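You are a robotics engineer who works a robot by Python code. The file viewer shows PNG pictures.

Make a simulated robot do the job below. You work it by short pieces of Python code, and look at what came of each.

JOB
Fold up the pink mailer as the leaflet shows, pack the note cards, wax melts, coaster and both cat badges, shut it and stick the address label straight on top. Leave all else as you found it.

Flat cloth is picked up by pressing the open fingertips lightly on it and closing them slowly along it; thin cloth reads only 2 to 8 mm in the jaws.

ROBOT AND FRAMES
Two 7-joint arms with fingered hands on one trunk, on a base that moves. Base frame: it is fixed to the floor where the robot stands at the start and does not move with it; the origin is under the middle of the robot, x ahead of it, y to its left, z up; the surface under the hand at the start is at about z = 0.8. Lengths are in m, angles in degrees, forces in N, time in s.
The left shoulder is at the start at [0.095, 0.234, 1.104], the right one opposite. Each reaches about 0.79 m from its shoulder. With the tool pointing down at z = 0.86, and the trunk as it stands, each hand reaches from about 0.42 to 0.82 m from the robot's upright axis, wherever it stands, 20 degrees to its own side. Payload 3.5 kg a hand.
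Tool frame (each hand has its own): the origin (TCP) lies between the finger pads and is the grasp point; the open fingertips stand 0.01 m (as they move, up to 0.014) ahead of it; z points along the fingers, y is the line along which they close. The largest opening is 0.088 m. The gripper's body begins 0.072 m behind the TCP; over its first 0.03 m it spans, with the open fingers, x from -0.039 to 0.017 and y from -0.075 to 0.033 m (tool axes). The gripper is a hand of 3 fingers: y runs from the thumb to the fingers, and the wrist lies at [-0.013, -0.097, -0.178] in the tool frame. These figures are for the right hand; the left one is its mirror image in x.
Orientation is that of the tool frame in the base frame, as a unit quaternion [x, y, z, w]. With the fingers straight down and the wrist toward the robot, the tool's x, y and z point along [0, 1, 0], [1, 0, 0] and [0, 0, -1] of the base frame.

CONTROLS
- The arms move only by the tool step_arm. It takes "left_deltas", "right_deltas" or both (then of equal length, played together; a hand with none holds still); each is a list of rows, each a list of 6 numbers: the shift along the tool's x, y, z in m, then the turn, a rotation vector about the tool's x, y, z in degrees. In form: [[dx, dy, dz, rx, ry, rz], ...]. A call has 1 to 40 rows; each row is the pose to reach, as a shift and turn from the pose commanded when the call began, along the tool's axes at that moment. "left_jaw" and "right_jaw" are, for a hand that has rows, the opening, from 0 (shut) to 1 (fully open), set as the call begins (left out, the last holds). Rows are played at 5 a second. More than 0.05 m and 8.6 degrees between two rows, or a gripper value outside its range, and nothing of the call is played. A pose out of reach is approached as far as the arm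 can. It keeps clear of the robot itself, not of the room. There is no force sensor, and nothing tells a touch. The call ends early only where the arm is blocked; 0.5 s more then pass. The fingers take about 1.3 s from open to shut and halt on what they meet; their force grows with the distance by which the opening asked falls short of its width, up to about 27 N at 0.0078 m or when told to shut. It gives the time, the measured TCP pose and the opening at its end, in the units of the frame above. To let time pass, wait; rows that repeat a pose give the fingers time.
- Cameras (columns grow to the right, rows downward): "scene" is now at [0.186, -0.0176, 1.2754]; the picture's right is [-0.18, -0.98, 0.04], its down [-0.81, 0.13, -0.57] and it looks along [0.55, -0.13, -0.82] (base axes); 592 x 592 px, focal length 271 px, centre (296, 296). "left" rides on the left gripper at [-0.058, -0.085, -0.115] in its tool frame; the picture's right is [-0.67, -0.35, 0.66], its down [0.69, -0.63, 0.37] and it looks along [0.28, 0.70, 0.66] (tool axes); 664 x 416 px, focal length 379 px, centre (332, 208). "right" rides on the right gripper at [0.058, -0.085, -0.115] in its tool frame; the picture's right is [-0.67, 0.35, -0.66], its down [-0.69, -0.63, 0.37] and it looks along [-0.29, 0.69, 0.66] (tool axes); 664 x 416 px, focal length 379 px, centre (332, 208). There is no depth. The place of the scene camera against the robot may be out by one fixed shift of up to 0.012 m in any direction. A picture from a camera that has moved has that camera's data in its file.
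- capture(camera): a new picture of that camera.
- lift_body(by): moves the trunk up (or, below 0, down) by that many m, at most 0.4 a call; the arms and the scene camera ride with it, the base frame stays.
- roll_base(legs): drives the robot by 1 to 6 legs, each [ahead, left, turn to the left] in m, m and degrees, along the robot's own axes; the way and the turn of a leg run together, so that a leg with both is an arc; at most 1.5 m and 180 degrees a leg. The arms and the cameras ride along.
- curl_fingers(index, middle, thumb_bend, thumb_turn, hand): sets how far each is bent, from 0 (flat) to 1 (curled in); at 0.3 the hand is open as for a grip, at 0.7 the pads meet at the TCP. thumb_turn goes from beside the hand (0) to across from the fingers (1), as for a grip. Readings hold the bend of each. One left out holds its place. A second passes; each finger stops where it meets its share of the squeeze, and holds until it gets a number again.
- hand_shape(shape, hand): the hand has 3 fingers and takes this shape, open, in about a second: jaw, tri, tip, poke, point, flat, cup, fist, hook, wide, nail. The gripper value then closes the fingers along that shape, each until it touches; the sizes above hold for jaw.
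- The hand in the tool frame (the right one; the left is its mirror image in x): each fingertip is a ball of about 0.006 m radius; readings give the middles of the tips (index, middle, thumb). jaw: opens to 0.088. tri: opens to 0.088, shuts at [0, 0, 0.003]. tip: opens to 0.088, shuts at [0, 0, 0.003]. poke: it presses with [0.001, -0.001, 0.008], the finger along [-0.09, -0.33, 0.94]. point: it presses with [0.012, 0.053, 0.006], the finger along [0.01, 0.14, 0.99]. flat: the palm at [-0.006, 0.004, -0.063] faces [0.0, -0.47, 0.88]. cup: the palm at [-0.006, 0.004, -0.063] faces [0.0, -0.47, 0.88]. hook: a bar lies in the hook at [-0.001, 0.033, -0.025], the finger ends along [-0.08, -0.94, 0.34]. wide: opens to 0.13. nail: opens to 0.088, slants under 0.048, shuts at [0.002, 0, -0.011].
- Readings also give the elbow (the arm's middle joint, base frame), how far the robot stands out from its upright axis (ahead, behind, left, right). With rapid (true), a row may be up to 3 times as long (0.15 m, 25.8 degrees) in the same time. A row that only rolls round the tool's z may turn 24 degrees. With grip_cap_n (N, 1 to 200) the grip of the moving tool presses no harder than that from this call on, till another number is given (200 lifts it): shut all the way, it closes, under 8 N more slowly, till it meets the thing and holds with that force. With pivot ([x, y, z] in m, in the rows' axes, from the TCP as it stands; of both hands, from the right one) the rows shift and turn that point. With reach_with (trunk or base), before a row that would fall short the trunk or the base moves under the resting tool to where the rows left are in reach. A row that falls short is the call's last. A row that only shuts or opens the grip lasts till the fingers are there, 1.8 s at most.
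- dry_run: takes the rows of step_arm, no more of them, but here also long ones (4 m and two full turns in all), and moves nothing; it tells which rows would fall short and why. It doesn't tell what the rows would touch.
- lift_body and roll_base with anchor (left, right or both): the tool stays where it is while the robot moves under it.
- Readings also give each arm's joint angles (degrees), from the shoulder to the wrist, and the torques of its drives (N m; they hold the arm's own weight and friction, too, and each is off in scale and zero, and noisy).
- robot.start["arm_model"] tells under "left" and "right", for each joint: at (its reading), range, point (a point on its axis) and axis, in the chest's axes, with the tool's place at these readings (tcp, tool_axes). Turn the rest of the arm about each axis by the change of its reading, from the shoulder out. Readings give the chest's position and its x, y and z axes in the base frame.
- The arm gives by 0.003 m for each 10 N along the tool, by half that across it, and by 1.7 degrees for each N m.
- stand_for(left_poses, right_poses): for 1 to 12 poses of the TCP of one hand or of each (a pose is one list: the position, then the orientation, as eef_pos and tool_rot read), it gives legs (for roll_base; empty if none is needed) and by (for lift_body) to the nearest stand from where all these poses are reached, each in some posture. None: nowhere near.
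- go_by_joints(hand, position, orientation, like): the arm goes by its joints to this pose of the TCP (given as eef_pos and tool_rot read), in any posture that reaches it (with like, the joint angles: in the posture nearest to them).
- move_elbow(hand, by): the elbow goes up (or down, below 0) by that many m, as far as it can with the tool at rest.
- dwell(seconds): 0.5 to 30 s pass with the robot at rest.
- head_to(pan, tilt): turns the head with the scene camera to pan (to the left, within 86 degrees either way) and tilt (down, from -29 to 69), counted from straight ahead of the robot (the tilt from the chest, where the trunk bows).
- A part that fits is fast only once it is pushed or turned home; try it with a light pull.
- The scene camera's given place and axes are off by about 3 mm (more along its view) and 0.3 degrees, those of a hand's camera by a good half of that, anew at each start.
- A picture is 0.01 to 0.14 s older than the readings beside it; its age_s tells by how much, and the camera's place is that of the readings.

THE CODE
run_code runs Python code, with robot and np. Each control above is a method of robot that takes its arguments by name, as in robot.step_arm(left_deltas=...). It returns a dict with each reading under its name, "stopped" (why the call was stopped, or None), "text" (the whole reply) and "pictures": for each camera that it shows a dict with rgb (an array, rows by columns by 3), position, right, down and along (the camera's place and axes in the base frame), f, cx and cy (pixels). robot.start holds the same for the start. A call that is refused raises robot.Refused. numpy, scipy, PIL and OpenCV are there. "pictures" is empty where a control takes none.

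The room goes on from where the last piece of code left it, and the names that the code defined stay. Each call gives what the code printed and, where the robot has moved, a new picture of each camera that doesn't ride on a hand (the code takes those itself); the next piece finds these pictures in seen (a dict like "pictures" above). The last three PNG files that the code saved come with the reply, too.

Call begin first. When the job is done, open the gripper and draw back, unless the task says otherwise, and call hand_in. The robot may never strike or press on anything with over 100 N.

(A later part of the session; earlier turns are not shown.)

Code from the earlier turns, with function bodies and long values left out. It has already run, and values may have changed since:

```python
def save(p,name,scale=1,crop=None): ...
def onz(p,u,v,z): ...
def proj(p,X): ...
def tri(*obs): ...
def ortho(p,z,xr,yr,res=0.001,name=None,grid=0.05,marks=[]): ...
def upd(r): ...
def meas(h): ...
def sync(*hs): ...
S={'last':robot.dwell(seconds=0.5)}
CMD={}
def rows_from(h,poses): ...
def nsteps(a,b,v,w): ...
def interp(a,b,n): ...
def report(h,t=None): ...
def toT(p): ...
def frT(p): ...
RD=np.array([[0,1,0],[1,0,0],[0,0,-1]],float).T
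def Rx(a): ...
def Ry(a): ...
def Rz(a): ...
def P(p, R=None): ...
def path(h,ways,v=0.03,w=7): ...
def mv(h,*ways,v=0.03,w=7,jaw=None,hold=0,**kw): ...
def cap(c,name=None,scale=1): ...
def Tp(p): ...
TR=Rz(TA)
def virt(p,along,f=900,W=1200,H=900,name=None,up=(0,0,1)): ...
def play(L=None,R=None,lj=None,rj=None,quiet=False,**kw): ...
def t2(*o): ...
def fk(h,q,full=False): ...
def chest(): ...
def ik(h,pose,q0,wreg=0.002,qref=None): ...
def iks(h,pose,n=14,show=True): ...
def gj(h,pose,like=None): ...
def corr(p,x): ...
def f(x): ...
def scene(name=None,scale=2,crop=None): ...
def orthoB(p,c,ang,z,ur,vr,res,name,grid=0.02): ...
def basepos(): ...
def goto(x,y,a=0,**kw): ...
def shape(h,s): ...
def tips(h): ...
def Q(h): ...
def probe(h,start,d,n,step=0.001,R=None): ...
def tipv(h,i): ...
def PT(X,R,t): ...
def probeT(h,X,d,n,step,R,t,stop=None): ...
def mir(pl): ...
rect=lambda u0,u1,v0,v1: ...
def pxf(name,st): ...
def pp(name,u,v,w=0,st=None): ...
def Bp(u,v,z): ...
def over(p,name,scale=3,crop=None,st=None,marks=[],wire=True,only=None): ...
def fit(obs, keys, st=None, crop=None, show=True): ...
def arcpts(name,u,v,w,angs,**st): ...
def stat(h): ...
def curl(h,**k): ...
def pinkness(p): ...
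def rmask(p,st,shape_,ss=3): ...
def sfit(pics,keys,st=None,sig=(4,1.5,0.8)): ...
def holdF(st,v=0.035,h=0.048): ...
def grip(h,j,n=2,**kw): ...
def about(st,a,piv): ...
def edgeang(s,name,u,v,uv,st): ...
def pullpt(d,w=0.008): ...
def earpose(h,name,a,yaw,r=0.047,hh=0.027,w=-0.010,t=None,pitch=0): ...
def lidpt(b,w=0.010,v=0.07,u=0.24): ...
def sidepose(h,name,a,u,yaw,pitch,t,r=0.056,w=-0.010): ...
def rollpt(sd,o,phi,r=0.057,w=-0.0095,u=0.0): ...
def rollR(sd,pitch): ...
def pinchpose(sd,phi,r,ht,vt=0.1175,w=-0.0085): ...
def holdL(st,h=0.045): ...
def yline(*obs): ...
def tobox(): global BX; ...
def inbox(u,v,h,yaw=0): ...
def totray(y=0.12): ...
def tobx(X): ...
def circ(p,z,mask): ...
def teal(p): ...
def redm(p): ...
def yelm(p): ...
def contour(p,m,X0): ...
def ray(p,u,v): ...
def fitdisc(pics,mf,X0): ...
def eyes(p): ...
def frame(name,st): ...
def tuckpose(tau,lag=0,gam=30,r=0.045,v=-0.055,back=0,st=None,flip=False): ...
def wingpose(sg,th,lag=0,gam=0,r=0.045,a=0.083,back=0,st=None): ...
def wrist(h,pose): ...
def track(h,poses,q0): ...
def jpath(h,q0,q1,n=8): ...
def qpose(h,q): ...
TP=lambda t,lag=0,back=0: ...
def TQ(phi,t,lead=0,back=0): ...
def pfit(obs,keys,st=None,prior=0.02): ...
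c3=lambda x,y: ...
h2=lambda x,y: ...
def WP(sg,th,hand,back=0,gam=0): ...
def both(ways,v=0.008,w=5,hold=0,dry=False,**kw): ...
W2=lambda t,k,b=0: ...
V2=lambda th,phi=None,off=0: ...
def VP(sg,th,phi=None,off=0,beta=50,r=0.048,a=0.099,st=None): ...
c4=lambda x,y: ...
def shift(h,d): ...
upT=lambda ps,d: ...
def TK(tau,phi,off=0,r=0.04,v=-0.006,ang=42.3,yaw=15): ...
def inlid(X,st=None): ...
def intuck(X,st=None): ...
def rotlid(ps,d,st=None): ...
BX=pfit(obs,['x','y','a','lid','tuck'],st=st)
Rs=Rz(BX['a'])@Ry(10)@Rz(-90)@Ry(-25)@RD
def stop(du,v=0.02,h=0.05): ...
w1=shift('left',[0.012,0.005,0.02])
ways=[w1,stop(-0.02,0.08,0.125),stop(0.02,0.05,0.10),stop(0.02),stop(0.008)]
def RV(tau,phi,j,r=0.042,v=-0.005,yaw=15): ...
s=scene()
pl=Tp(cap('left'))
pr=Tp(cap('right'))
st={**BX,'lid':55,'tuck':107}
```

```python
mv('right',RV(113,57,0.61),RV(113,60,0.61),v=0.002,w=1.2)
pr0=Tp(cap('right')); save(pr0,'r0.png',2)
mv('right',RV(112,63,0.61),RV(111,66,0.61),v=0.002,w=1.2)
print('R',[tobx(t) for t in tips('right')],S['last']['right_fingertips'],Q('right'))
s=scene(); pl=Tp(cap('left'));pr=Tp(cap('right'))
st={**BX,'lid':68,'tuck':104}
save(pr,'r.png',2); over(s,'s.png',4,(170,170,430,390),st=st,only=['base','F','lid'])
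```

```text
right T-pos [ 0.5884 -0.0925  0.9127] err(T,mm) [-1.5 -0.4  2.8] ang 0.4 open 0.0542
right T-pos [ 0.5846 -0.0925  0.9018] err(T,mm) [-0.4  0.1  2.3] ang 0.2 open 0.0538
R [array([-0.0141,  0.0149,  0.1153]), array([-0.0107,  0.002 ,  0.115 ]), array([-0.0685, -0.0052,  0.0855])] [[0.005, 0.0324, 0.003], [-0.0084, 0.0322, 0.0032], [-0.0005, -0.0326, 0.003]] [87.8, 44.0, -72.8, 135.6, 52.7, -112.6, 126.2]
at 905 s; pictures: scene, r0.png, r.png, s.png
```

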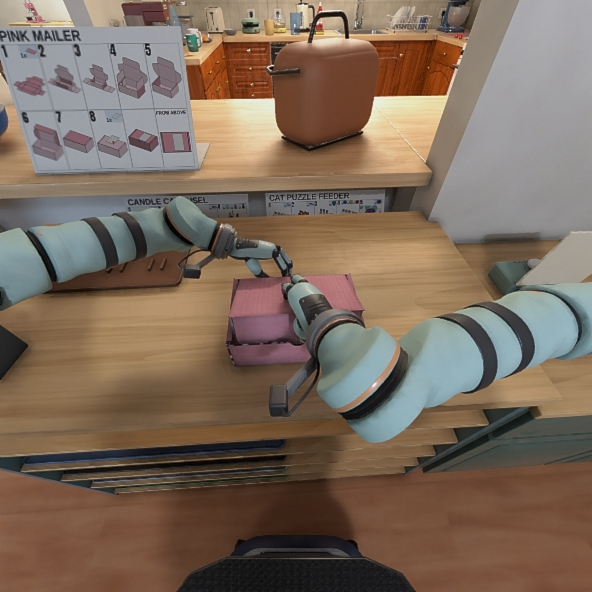

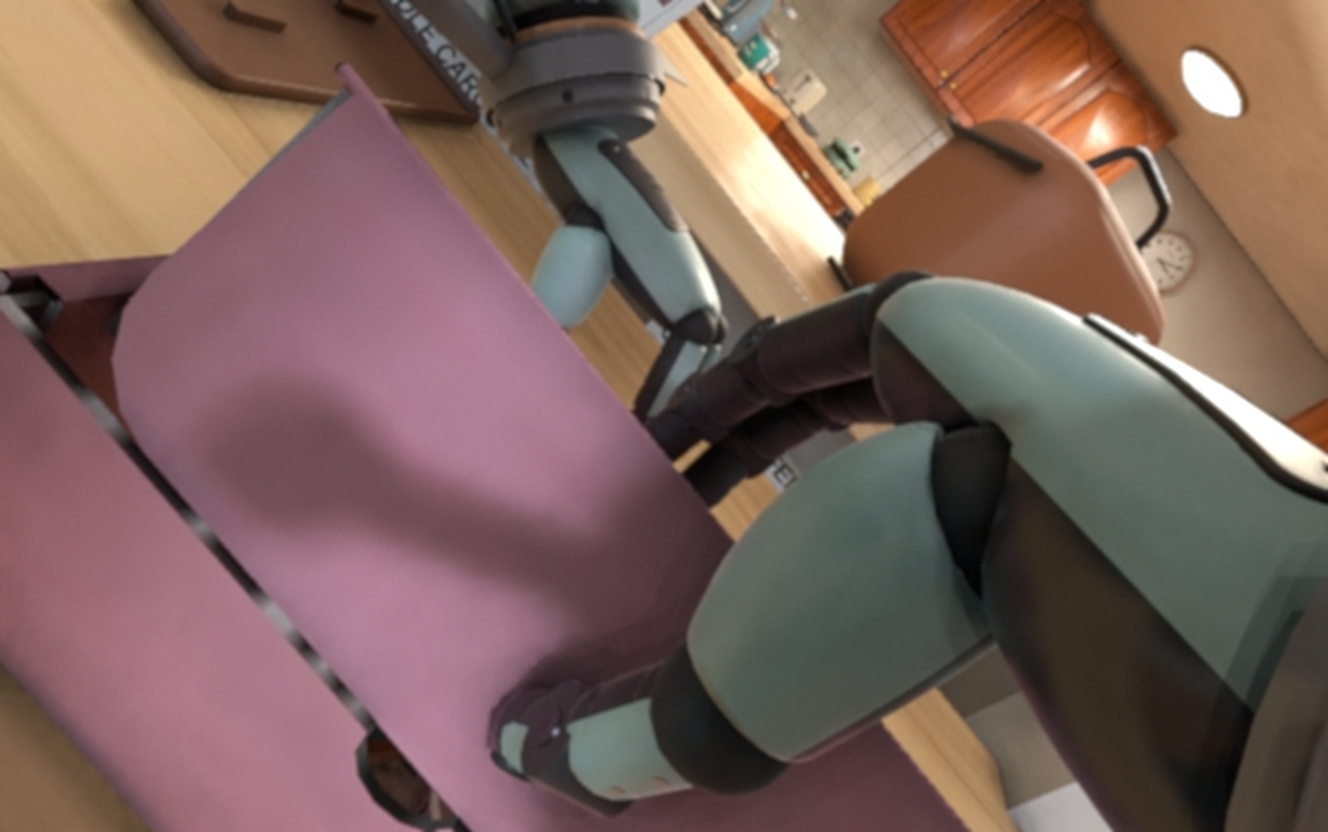

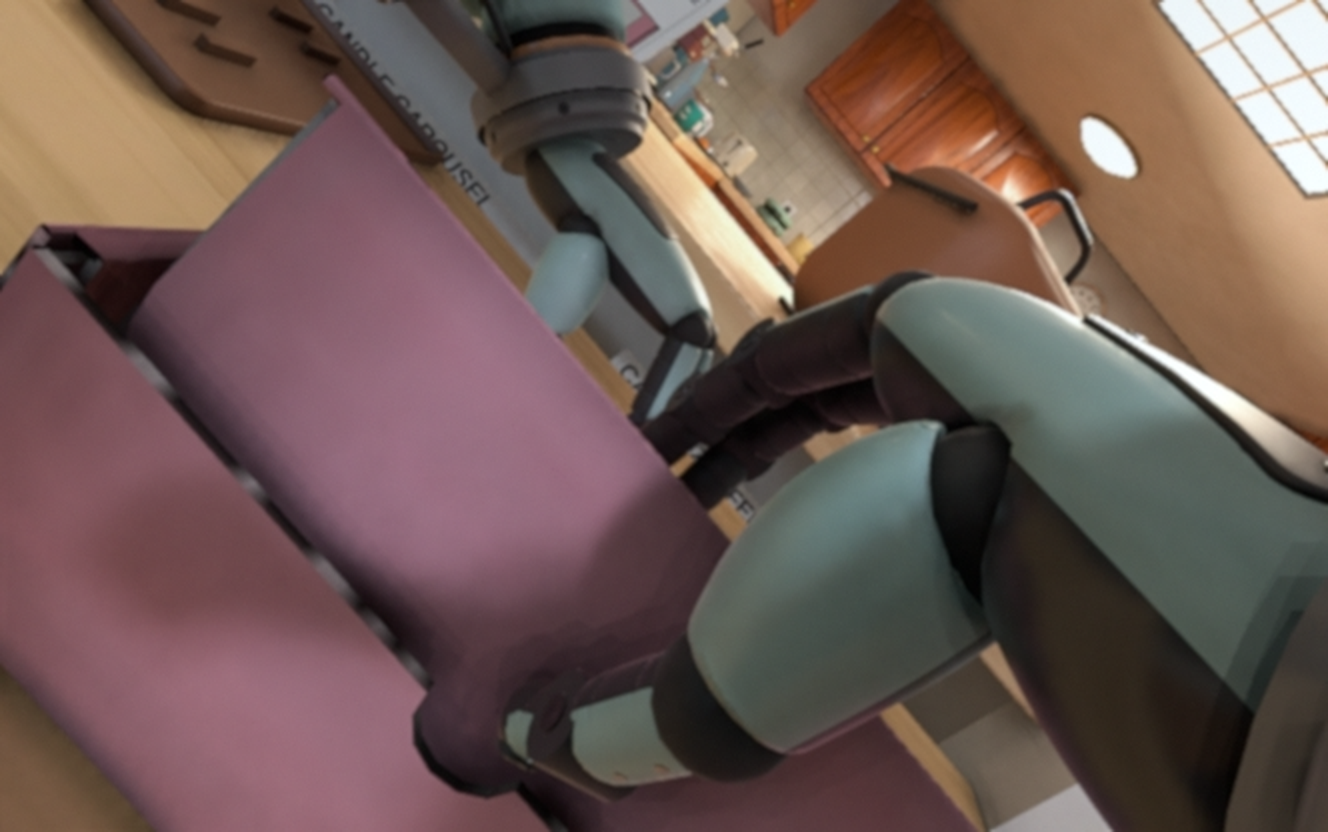

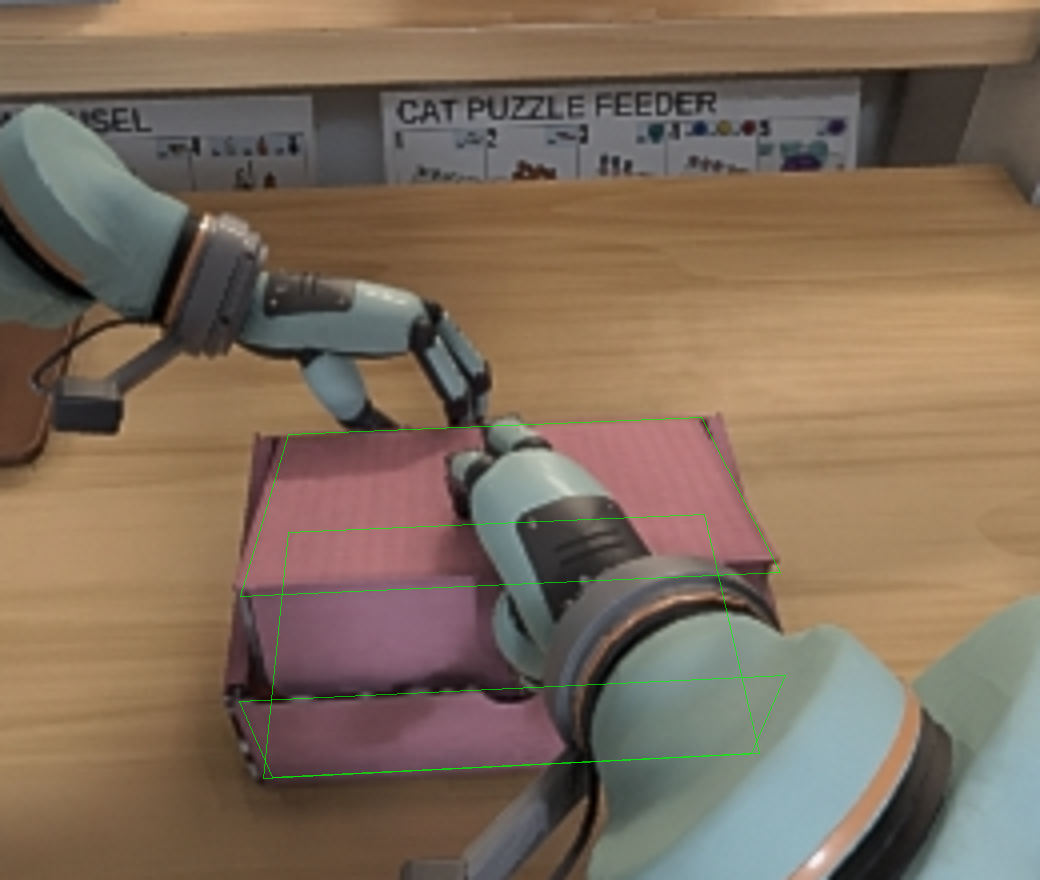

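```python
def RF(F_,el,j,yaw=15):
    d=0.0125+0.088*j
    return PT(F_,Rz(BX['a']+yaw)@Ry(-el)@RD,np.array([-0.002,d/2,0.003]))
F0=(tips('right')[0]+tips('right')[1])/2-np.array([0,0,0.002])
for el,j,dz in ((22,0.66,0.0005),(14,0.72,0.001),(6,0.78,0.0015)):
    mv('right',RF(F0+[0,0,dz],el,j),v=0.004,w=3,jaw=j)
print('R',[tobx(t) for t in tips('right')])
def LP(phi,a,v=0.005,w=0.0125): return pp('lid',0.1435+a,v,-w,{**BX,'lid':phi})
mv('right',RF(LP(68,0.098),2,0.78),RF(LP(74,0.105),0,0.78),RF(LP(80,0.11),0,0.78),v=0.003,w=2)
print('R',[tobx(t) for t in tips('right')],S['last']['right_joint torques'],Q('right'))
s=scene(); pl=Tp(cap('left'));pr=Tp(cap('right'))
st={**BX,'lid':79,'tuck':95}
save(pr,'r.png',2); over(s,'s.png',4,(170,170,430,390),st=st,only=['base','F','lid'])
```

```text
right T-pos [ 0.5803 -0.0944  0.903 ] err(T,mm) [-0.6 -1.3  1.1] ang 0.4 open 0.0575
right T-pos [ 0.5771 -0.0941  0.9061] err(T,mm) [-0.2 -0.1 -0.5] ang 0.3 open 0.0636
right T-pos [ 0.5738 -0.0944  0.9115] err(T,mm) [-0.5  0.4 -0.6] ang 0.2 open 0.0699
R [array([-0.0142,  0.0157,  0.1139]), array([-0.0109,  0.0024,  0.1132]), array([-0.0923, -0.0105,  0.1057])]
right T-pos [ 0.5471 -0.0985  0.9042] err(T,mm) [ 0.6 -0.5  0.9] ang 0.5 open 0.0695
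R [array([-0.0416,  0.0103,  0.1032]), array([-0.0375, -0.0021,  0.1022]), array([-0.1194, -0.0149,  0.1024])] [10.44, 2.69, 4.11, 0.11, 0.24, 0.29, -0.02] [98.2, 45.4, -67.7, 129.4, 91.8, -109.8, 121.9]
at 911 s; pictures: scene, r.png, s.png
```

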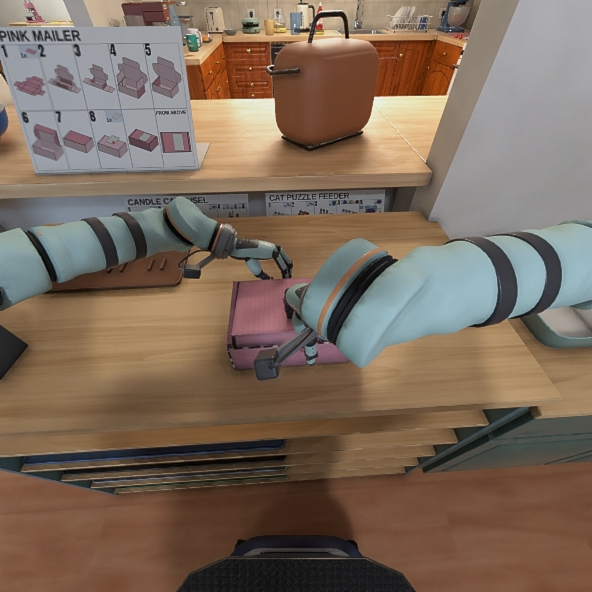

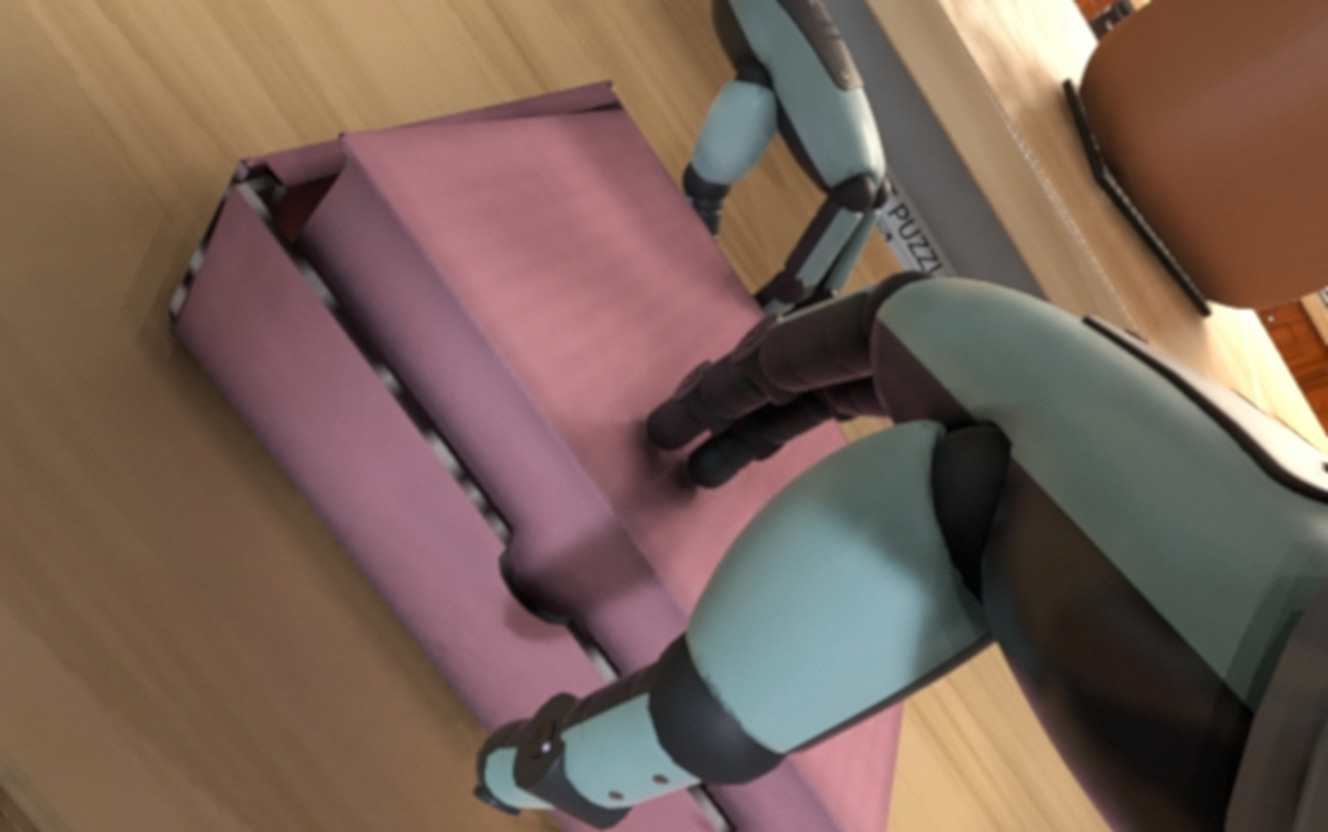

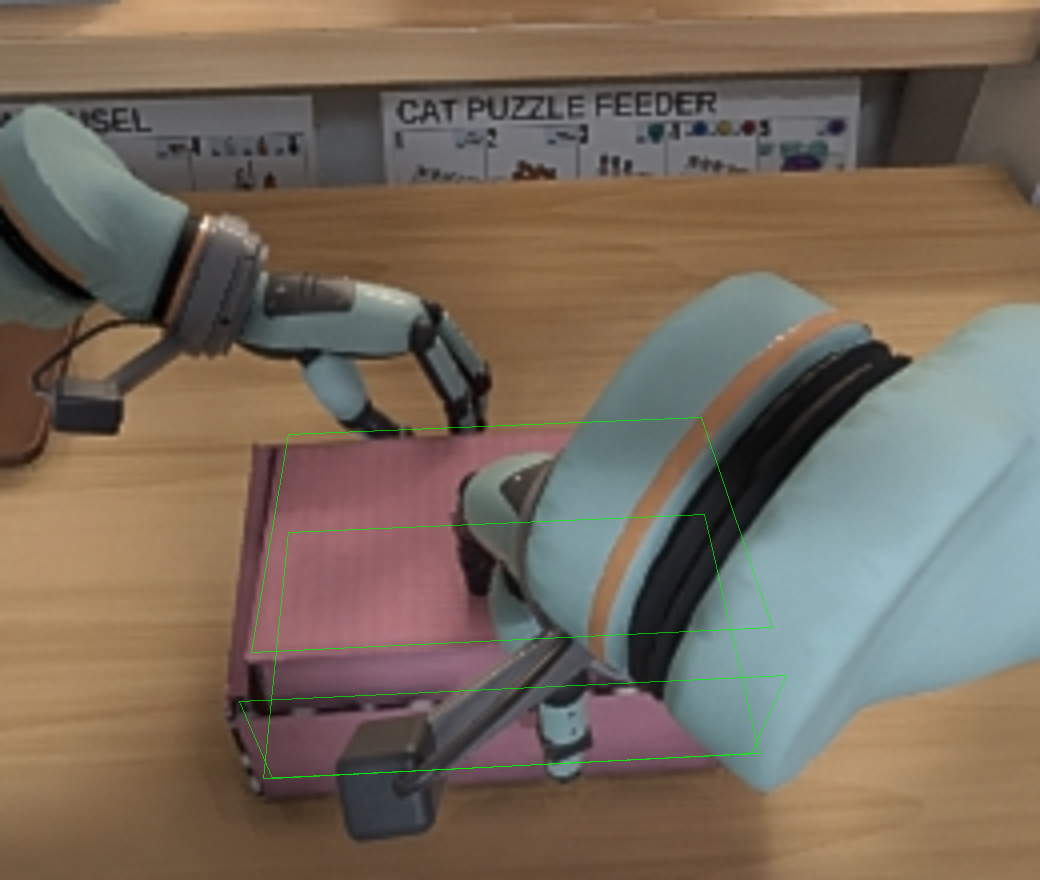

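```python
BX['x']-=0.008
mv('right',RF(LP(84,0.106),0,0.78),RF(LP(88,0.108),0,0.78),v=0.002,w=2,hold=1)
print('R',[tobx(t) for t in tips('right')],S['last']['right_joint torques'])
pr0=Tp(cap('right')); save(pr0,'r0.png',2)
mv('right',RF(LP(91,0.108),0,0.78),v=0.0015,w=2,hold=2)
print('R',[tobx(t) for t in tips('right')],S['last']['right_joint torques'])
s=scene(); pl=Tp(cap('left'));pr=Tp(cap('right'))
st={**BX,'lid':88,'tuck':90}
save(pr,'r.png',2); over(s,'s.png',4,(170,170,430,390),st=st,only=['base','F','lid'])
```

```text
right T-pos [ 0.5379 -0.0968  0.8892] err(T,mm) [0.2 1.2 1. ] ang 0.4 open 0.069
R [array([-0.0428,  0.012 ,  0.0881]), array([-0.0395, -0.0002,  0.0863]), array([-0.1207, -0.0132,  0.0875])] [10.63, 3.46, 4.18, -0.08, -0.03, 0.09, 0.0]
right T-pos [ 0.5363 -0.0968  0.8833] err(T,mm) [-0.9  1.2  0.8] ang 0.3 open 0.0689
R [array([-0.0444,  0.012 ,  0.0821]), array([-0.0411, -0.0011,  0.0821]), array([-0.1222, -0.0133,  0.0817])] [10.04, 3.41, 4.1, -0.39, -0.11, 0.03, 0.02]
at 915 s; pictures: scene, r0.png, r.png, s.png
```

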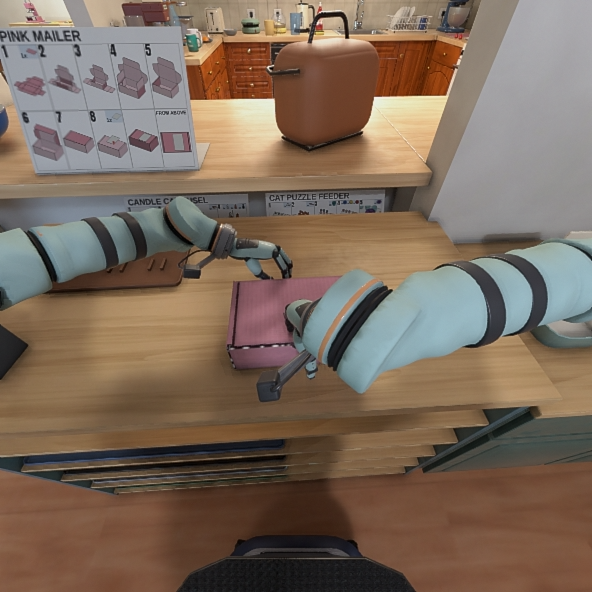

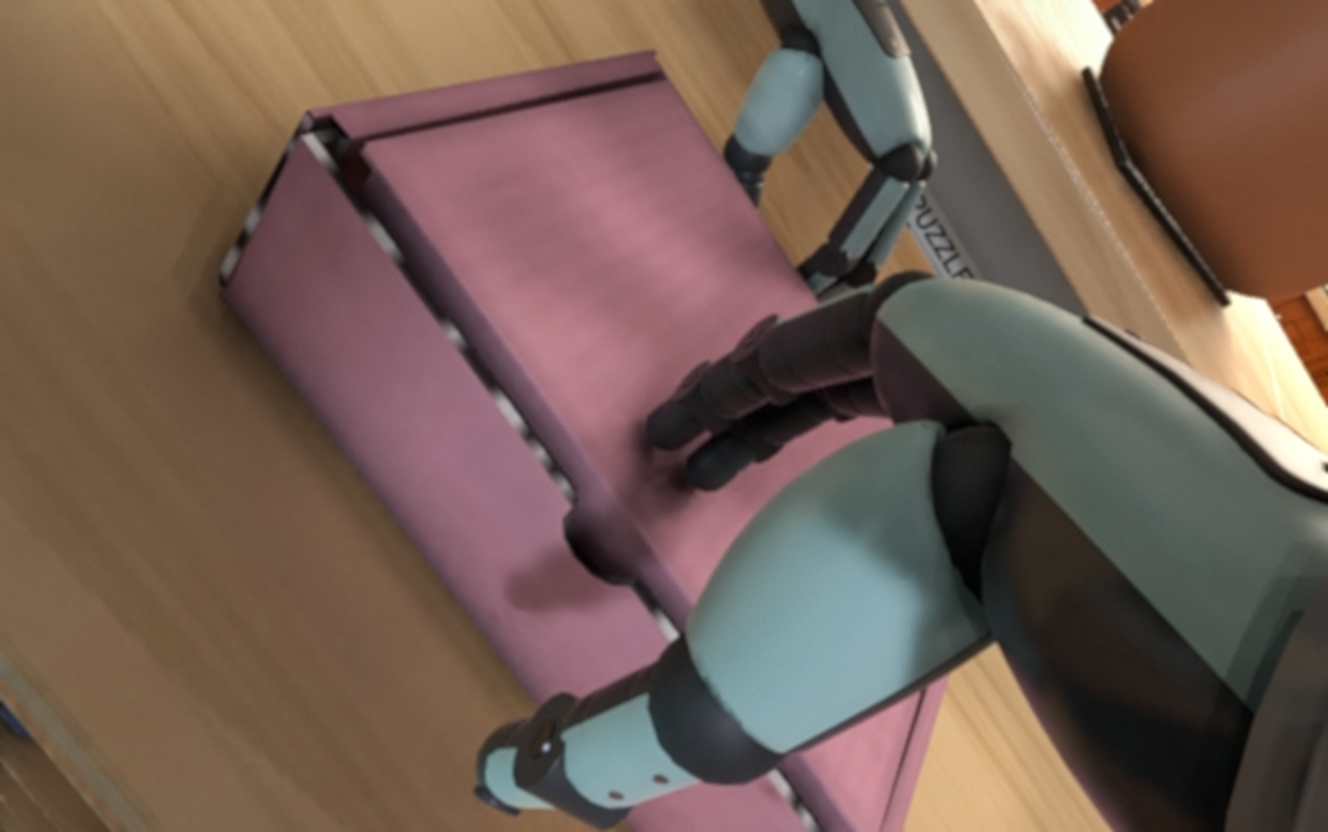

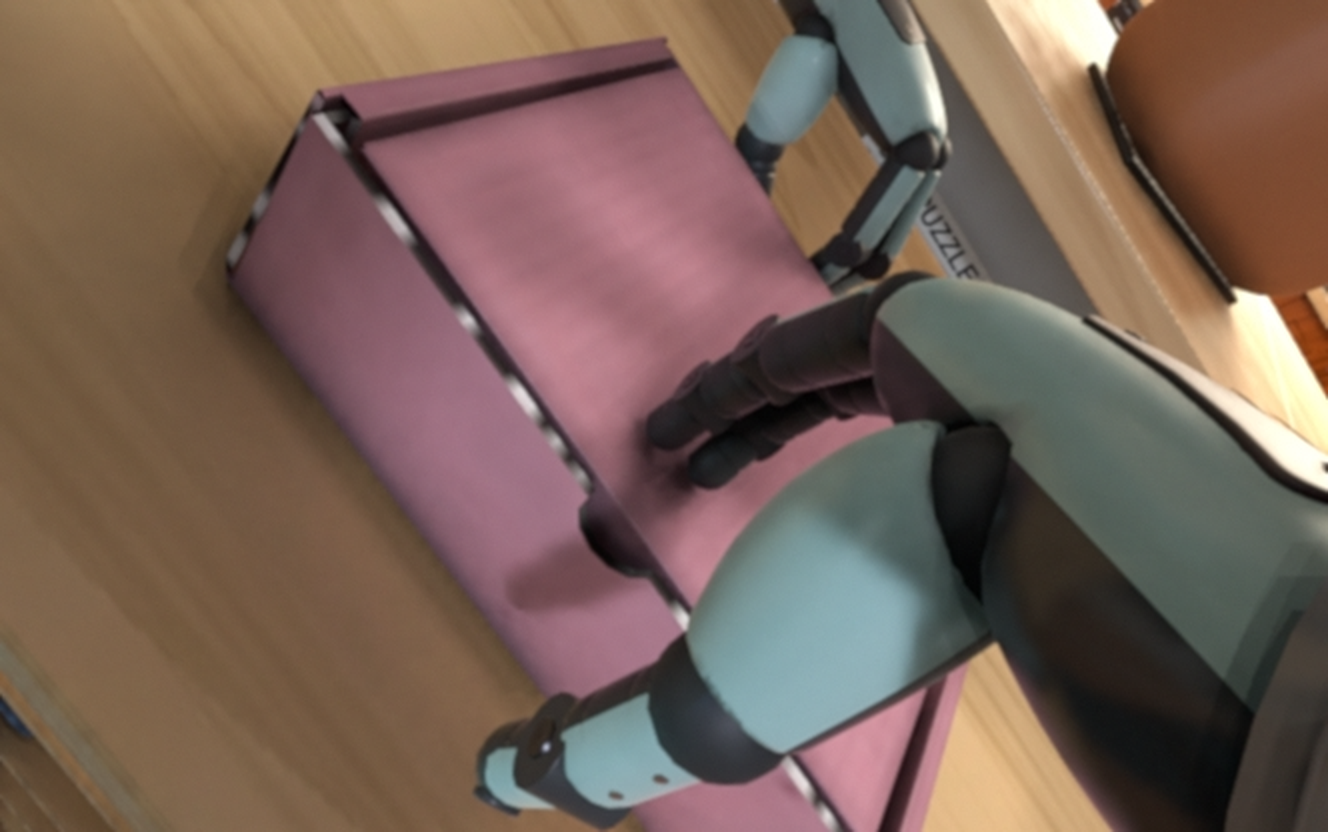

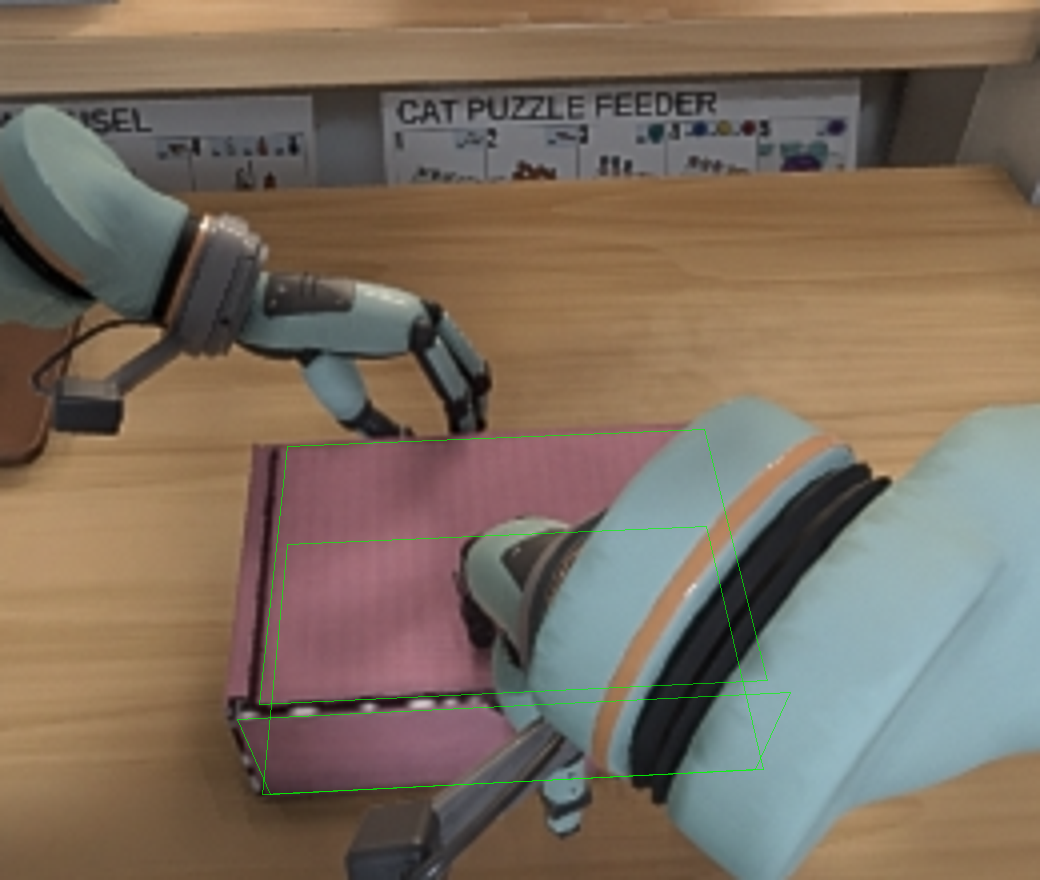

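```python
mv('left',stop(0.02,0.03,0.06),stop(0.02,0.08,0.13),v=0.015)
upd(robot.dwell(seconds=15))
mv('right',RF(LP(88,0.108),0,0.78),RF(LP(84,0.108),0,0.78),v=0.001,w=2,hold=1)
pr0=Tp(cap('right')); save(pr0,'r0.png',2)
mv('right',RF(LP(84,0.108)+[0,0,0.03],0,0.78),v=0.005,hold=1)
upd(robot.dwell(seconds=3))
s=scene(); pl=Tp(cap('left'));pr=Tp(cap('right'))
save(pr,'r.png',2); save(pl,'l.png',2)
```

```text
left T-pos [ 0.7159 -0.0097  0.9293] err(T,mm) [ 0.  -0.2  1.3] ang 0.1 open 0.0041
right T-pos [ 0.5382 -0.0982  0.8959] err(T,mm) [-0.6 -0.2  0.2] ang 0.3 open 0.0683
right T-pos [ 0.5379 -0.0977  0.9253] err(T,mm) [-0.9  0.3 -0.4] ang 0.4 open 0.0683
at 940 s; pictures: scene, r0.png, r.png, l.png
```

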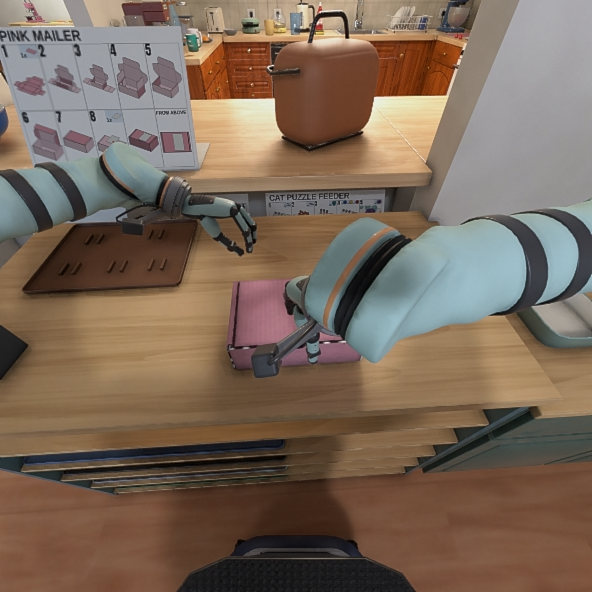

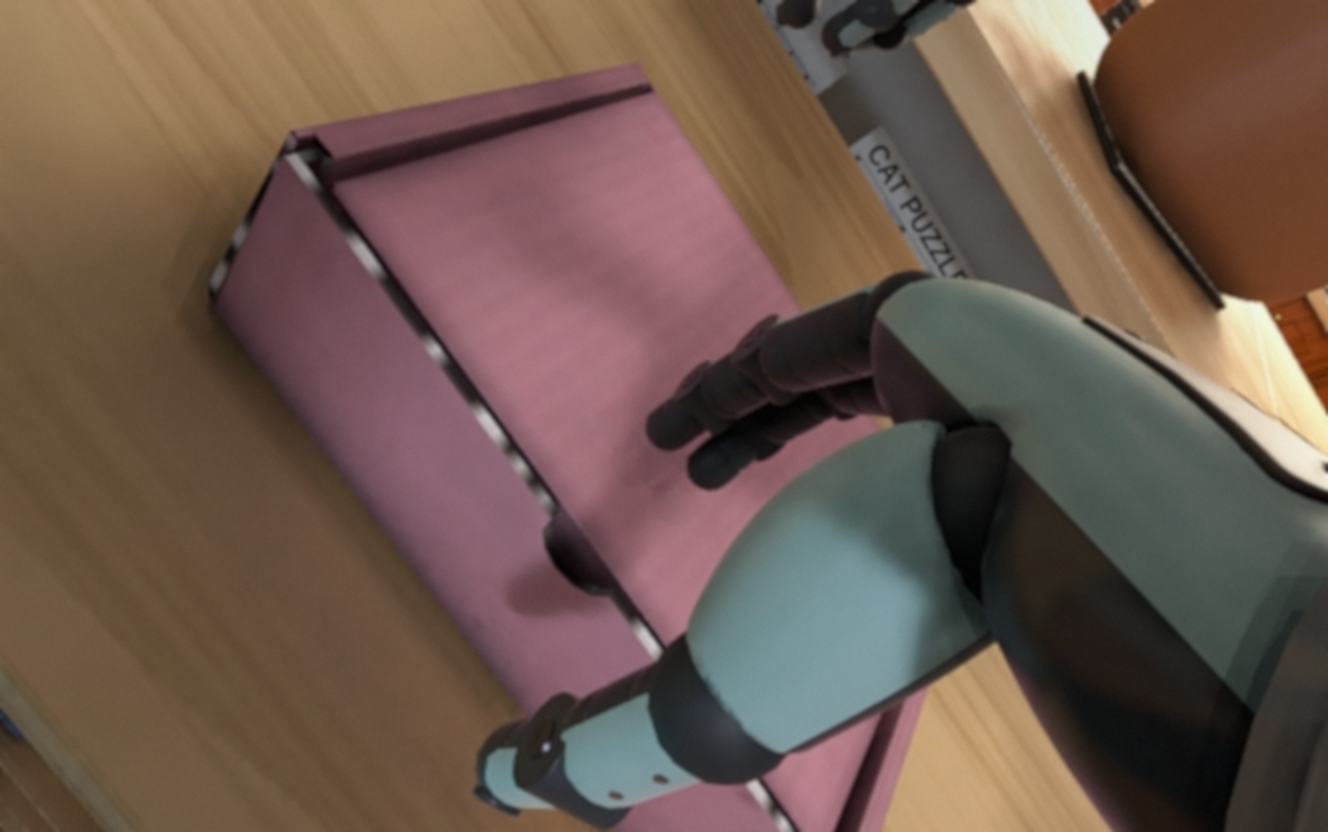

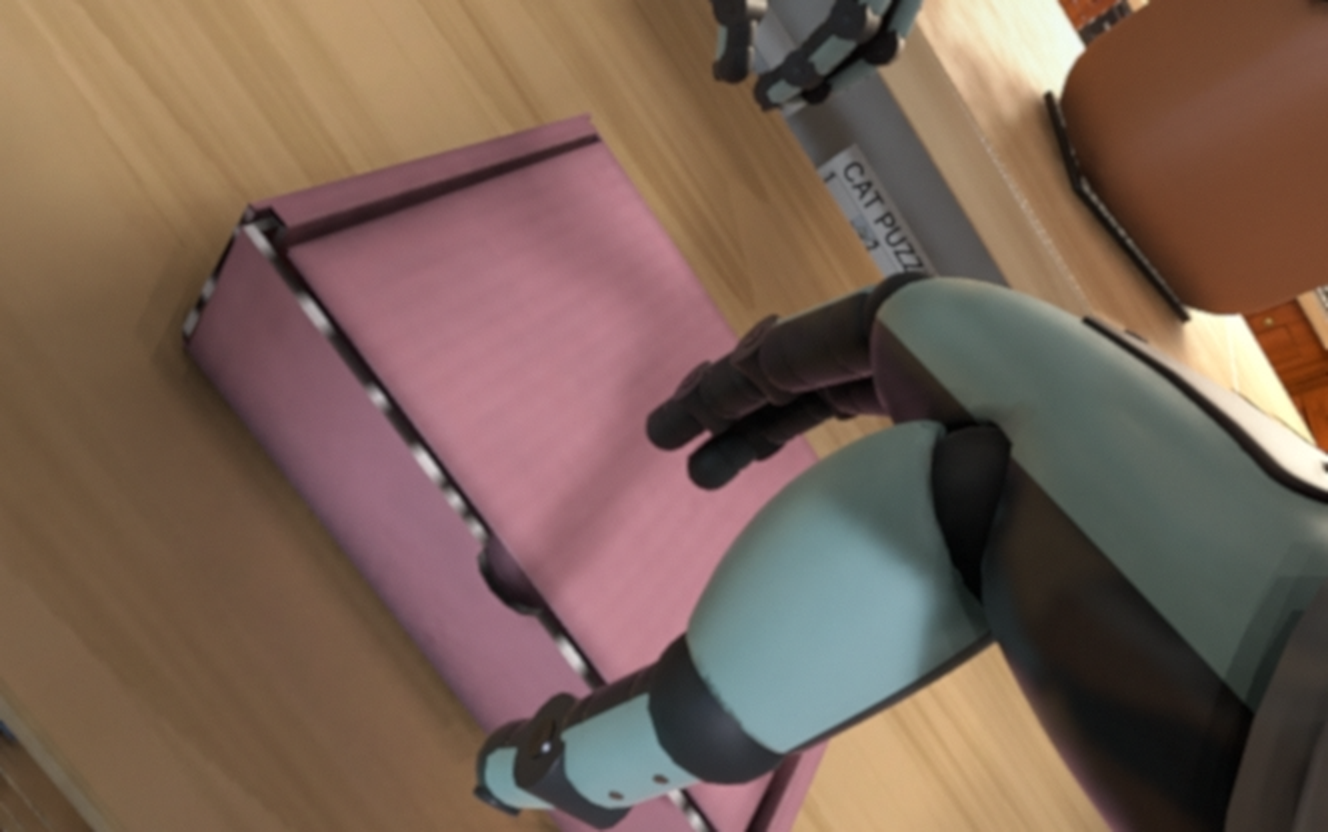

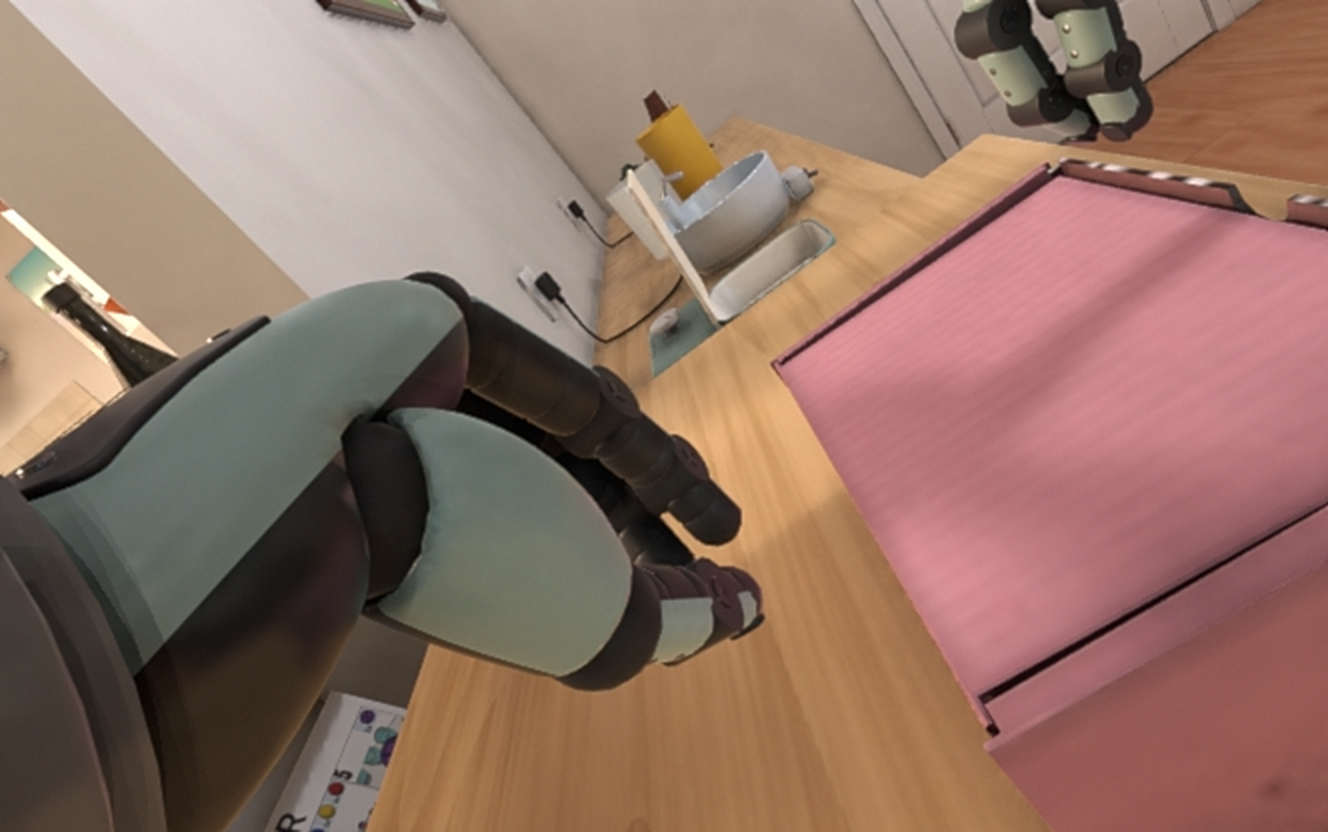

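```python
mv('right',P([0.52,-0.22,0.98],Rz(35)@RD),P([0.46,-0.40,1.0],Rz(55)@Ry(-10)@RD),v=0.025,jaw=0.5)
s=scene('s.png',2)
sB=s
for px in [(196,140),(135,140),(165,110)]:
    o,d=ray(s,*px); print(o+d*(1.09-o[0])/d[0])
print(Q('left'))
def lookpose(h,C,T_,up=(0,0,1)):
    sx=-1 if h=='left' else 1
    cp=np.array([sx*0.058,-0.085,-0.115]); rt=np.array([-0.67,sx*0.35,-sx*0.66]); al=np.array([-sx*0.285,0.695,0.66])
    al/=np.linalg.norm(al); rt-=al*(rt@al); rt/=np.linalg.norm(rt); dn=np.cross(al,rt)
    a=np.array(T_,float)-np.array(C); a/=np.linalg.norm(a); r_=np.cross(a,np.array(up,float)); r_/=np.linalg.norm(r_); d_=np.cross(a,r_)
    R=np.c_[r_,d_,a]@np.c_[rt,dn,al].T
    return P(np.array(C)-R@cp,R)
print(toT(CMD['left'][0]))
```

```text
right T-pos [ 0.4599 -0.3985  1.0006] err(T,mm) [-0.1  1.5  0.6] ang 0.2 open 0.0434
[1.09   0.1263 0.9744]
[1.09   0.2749 0.9783]
[1.09   0.1794 1.0398]
[100.5, 56.9, -86.0, 68.3, -35.6, 70.5, 87.5]
[ 0.7159 -0.0096  0.928 ]
at 944 s; pictures: scene, s.png
```

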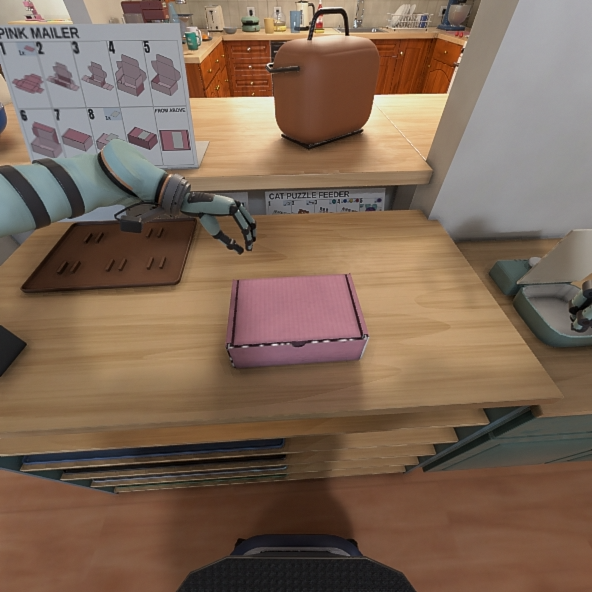

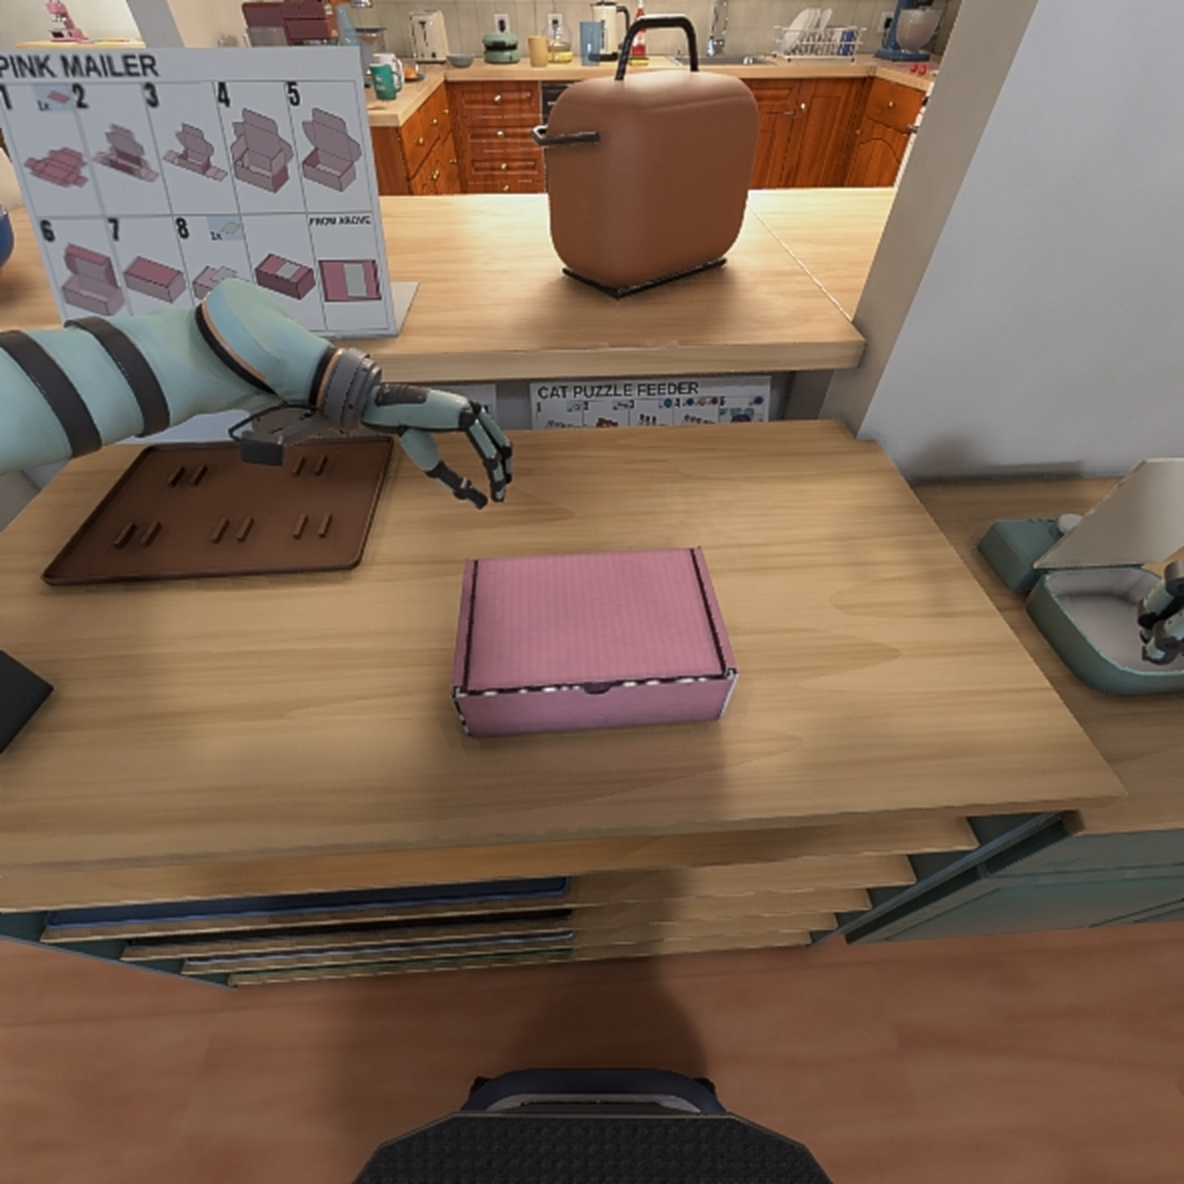

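```python
mv('left',P([0.66,0.10,0.98],Rz(-80)@Ry(-15)@RD),v=0.025)
goto(0.17,0.06,0)
pl=Tp(cap('left')); p0,R0=meas('left'); R0T=TR.T@R0
CAML=dict(p=R0T.T@(pl['position']-toT(p0)),right=R0T.T@pl['right'],down=R0T.T@pl['down'],along=R0T.T@pl['along'])
def predL(pose):
    R_=TR.T@pose[1]; return dict(position=toT(pose[0])+R_@CAML['p'],right=R_@CAML['right'],down=R_@CAML['down'],along=R_@CAML['along'],f=379,cx=332,cy=208)
for yaw in (-10,0,10,20):
    for pit in (-20,-30):
        ps=P([0.93,0.22,0.99],Rz(yaw)@Ry(pit)@RD); c=predL(ps)
        print(yaw,pit,proj(c,[1.09,0.13,0.975]).round(),proj(c,[1.09,0.275,0.975]).round(),c['position'].round(2))
print(Q('left'))
r=robot.dry_run(left_deltas=rows_from('left',[P([0.80,0.22,0.99],Rz(-45)@Ry(-25)@RD),P([0.93,0.22,0.99],Rz(10)@Ry(-25)@RD)])); print(r['text'][:400])
```

```text
left T-pos [0.6595 0.0996 0.9798] err(T,mm) [-0.5 -0.4 -0.2] ang 0.4 open 0.0041
base [0.1654 0.0612 0.4   ] None
-10 -20 [387.  98.] [270. 239.] [0.8  0.18 1.07]
-10 -30 [414. 125.] [294. 258.] [0.79 0.19 1.05]
0 -20 [420.  71.] [291. 209.] [0.81 0.16 1.07]
0 -30 [447.  98.] [316. 230.] [0.8  0.16 1.05]
10 -20 [458.  44.] [313. 181.] [0.82 0.14 1.07]
10 -30 [483.  71.] [339. 204.] [0.81 0.14 1.05]
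20 -20 [503.  15.] [337. 155.] [0.84 0.13 1.07]
20 -30 [526.  41.] [364. 178.] [0.83 0.12 1.05]
[109.9, 85.3, -90.4, 98.3, -46.1, 58.6, 104.0]
every row is in reach
left fingertips at the last pose, as now bent (base frame): [[0.961, -0.071, 0.992], [0.963, -0.057, 0.992], [0.946, -0.064, 0.984]]
at 947 s; pictures: scene
```

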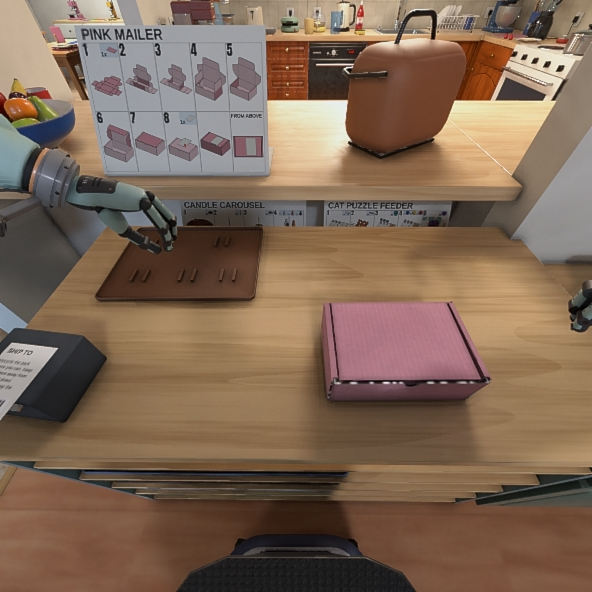

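```python
ps=P([0.95,0.27,0.975],Rz(5)@Ry(-35)@RD); c=predL(ps)
print(proj(c,[1.09,0.13,0.975]).round(),proj(c,[1.09,0.275,0.975]).round())
ways=[P([0.82,0.24,0.985],Rz(-45)@Ry(-28)@RD),ps]
t=robot.dry_run(left_deltas=rows_from('left',ways))['text']; print(t[:300])
if t.startswith('every'):
    mv('left',*ways,v=0.025,w=6)
    lf=Tp(cap('left','l.png',2)); print(Q('left'))
    virt(lf,np.array([1.09,0.2,0.975])-lf['position'],f=1500,W=1300,H=700,name='v.png')
```

```text
[533.  21.] [367. 184.]
every row is in reach
left fingertips at the last pose, as now bent (base frame): [[0.994, -0.029, 0.978], [0.997, -0.016, 0.978], [0.981, -0.022, 0.968]]
left T-pos [0.9505 0.2675 0.9779] err(T,mm) [ 0.5 -2.5  2.9] ang 0.4 open 0.0041
[137.0, 41.4, -147.8, 77.7, 37.7, -33.5, 142.7]
at 951 s; pictures: scene, l.png, v.png
```

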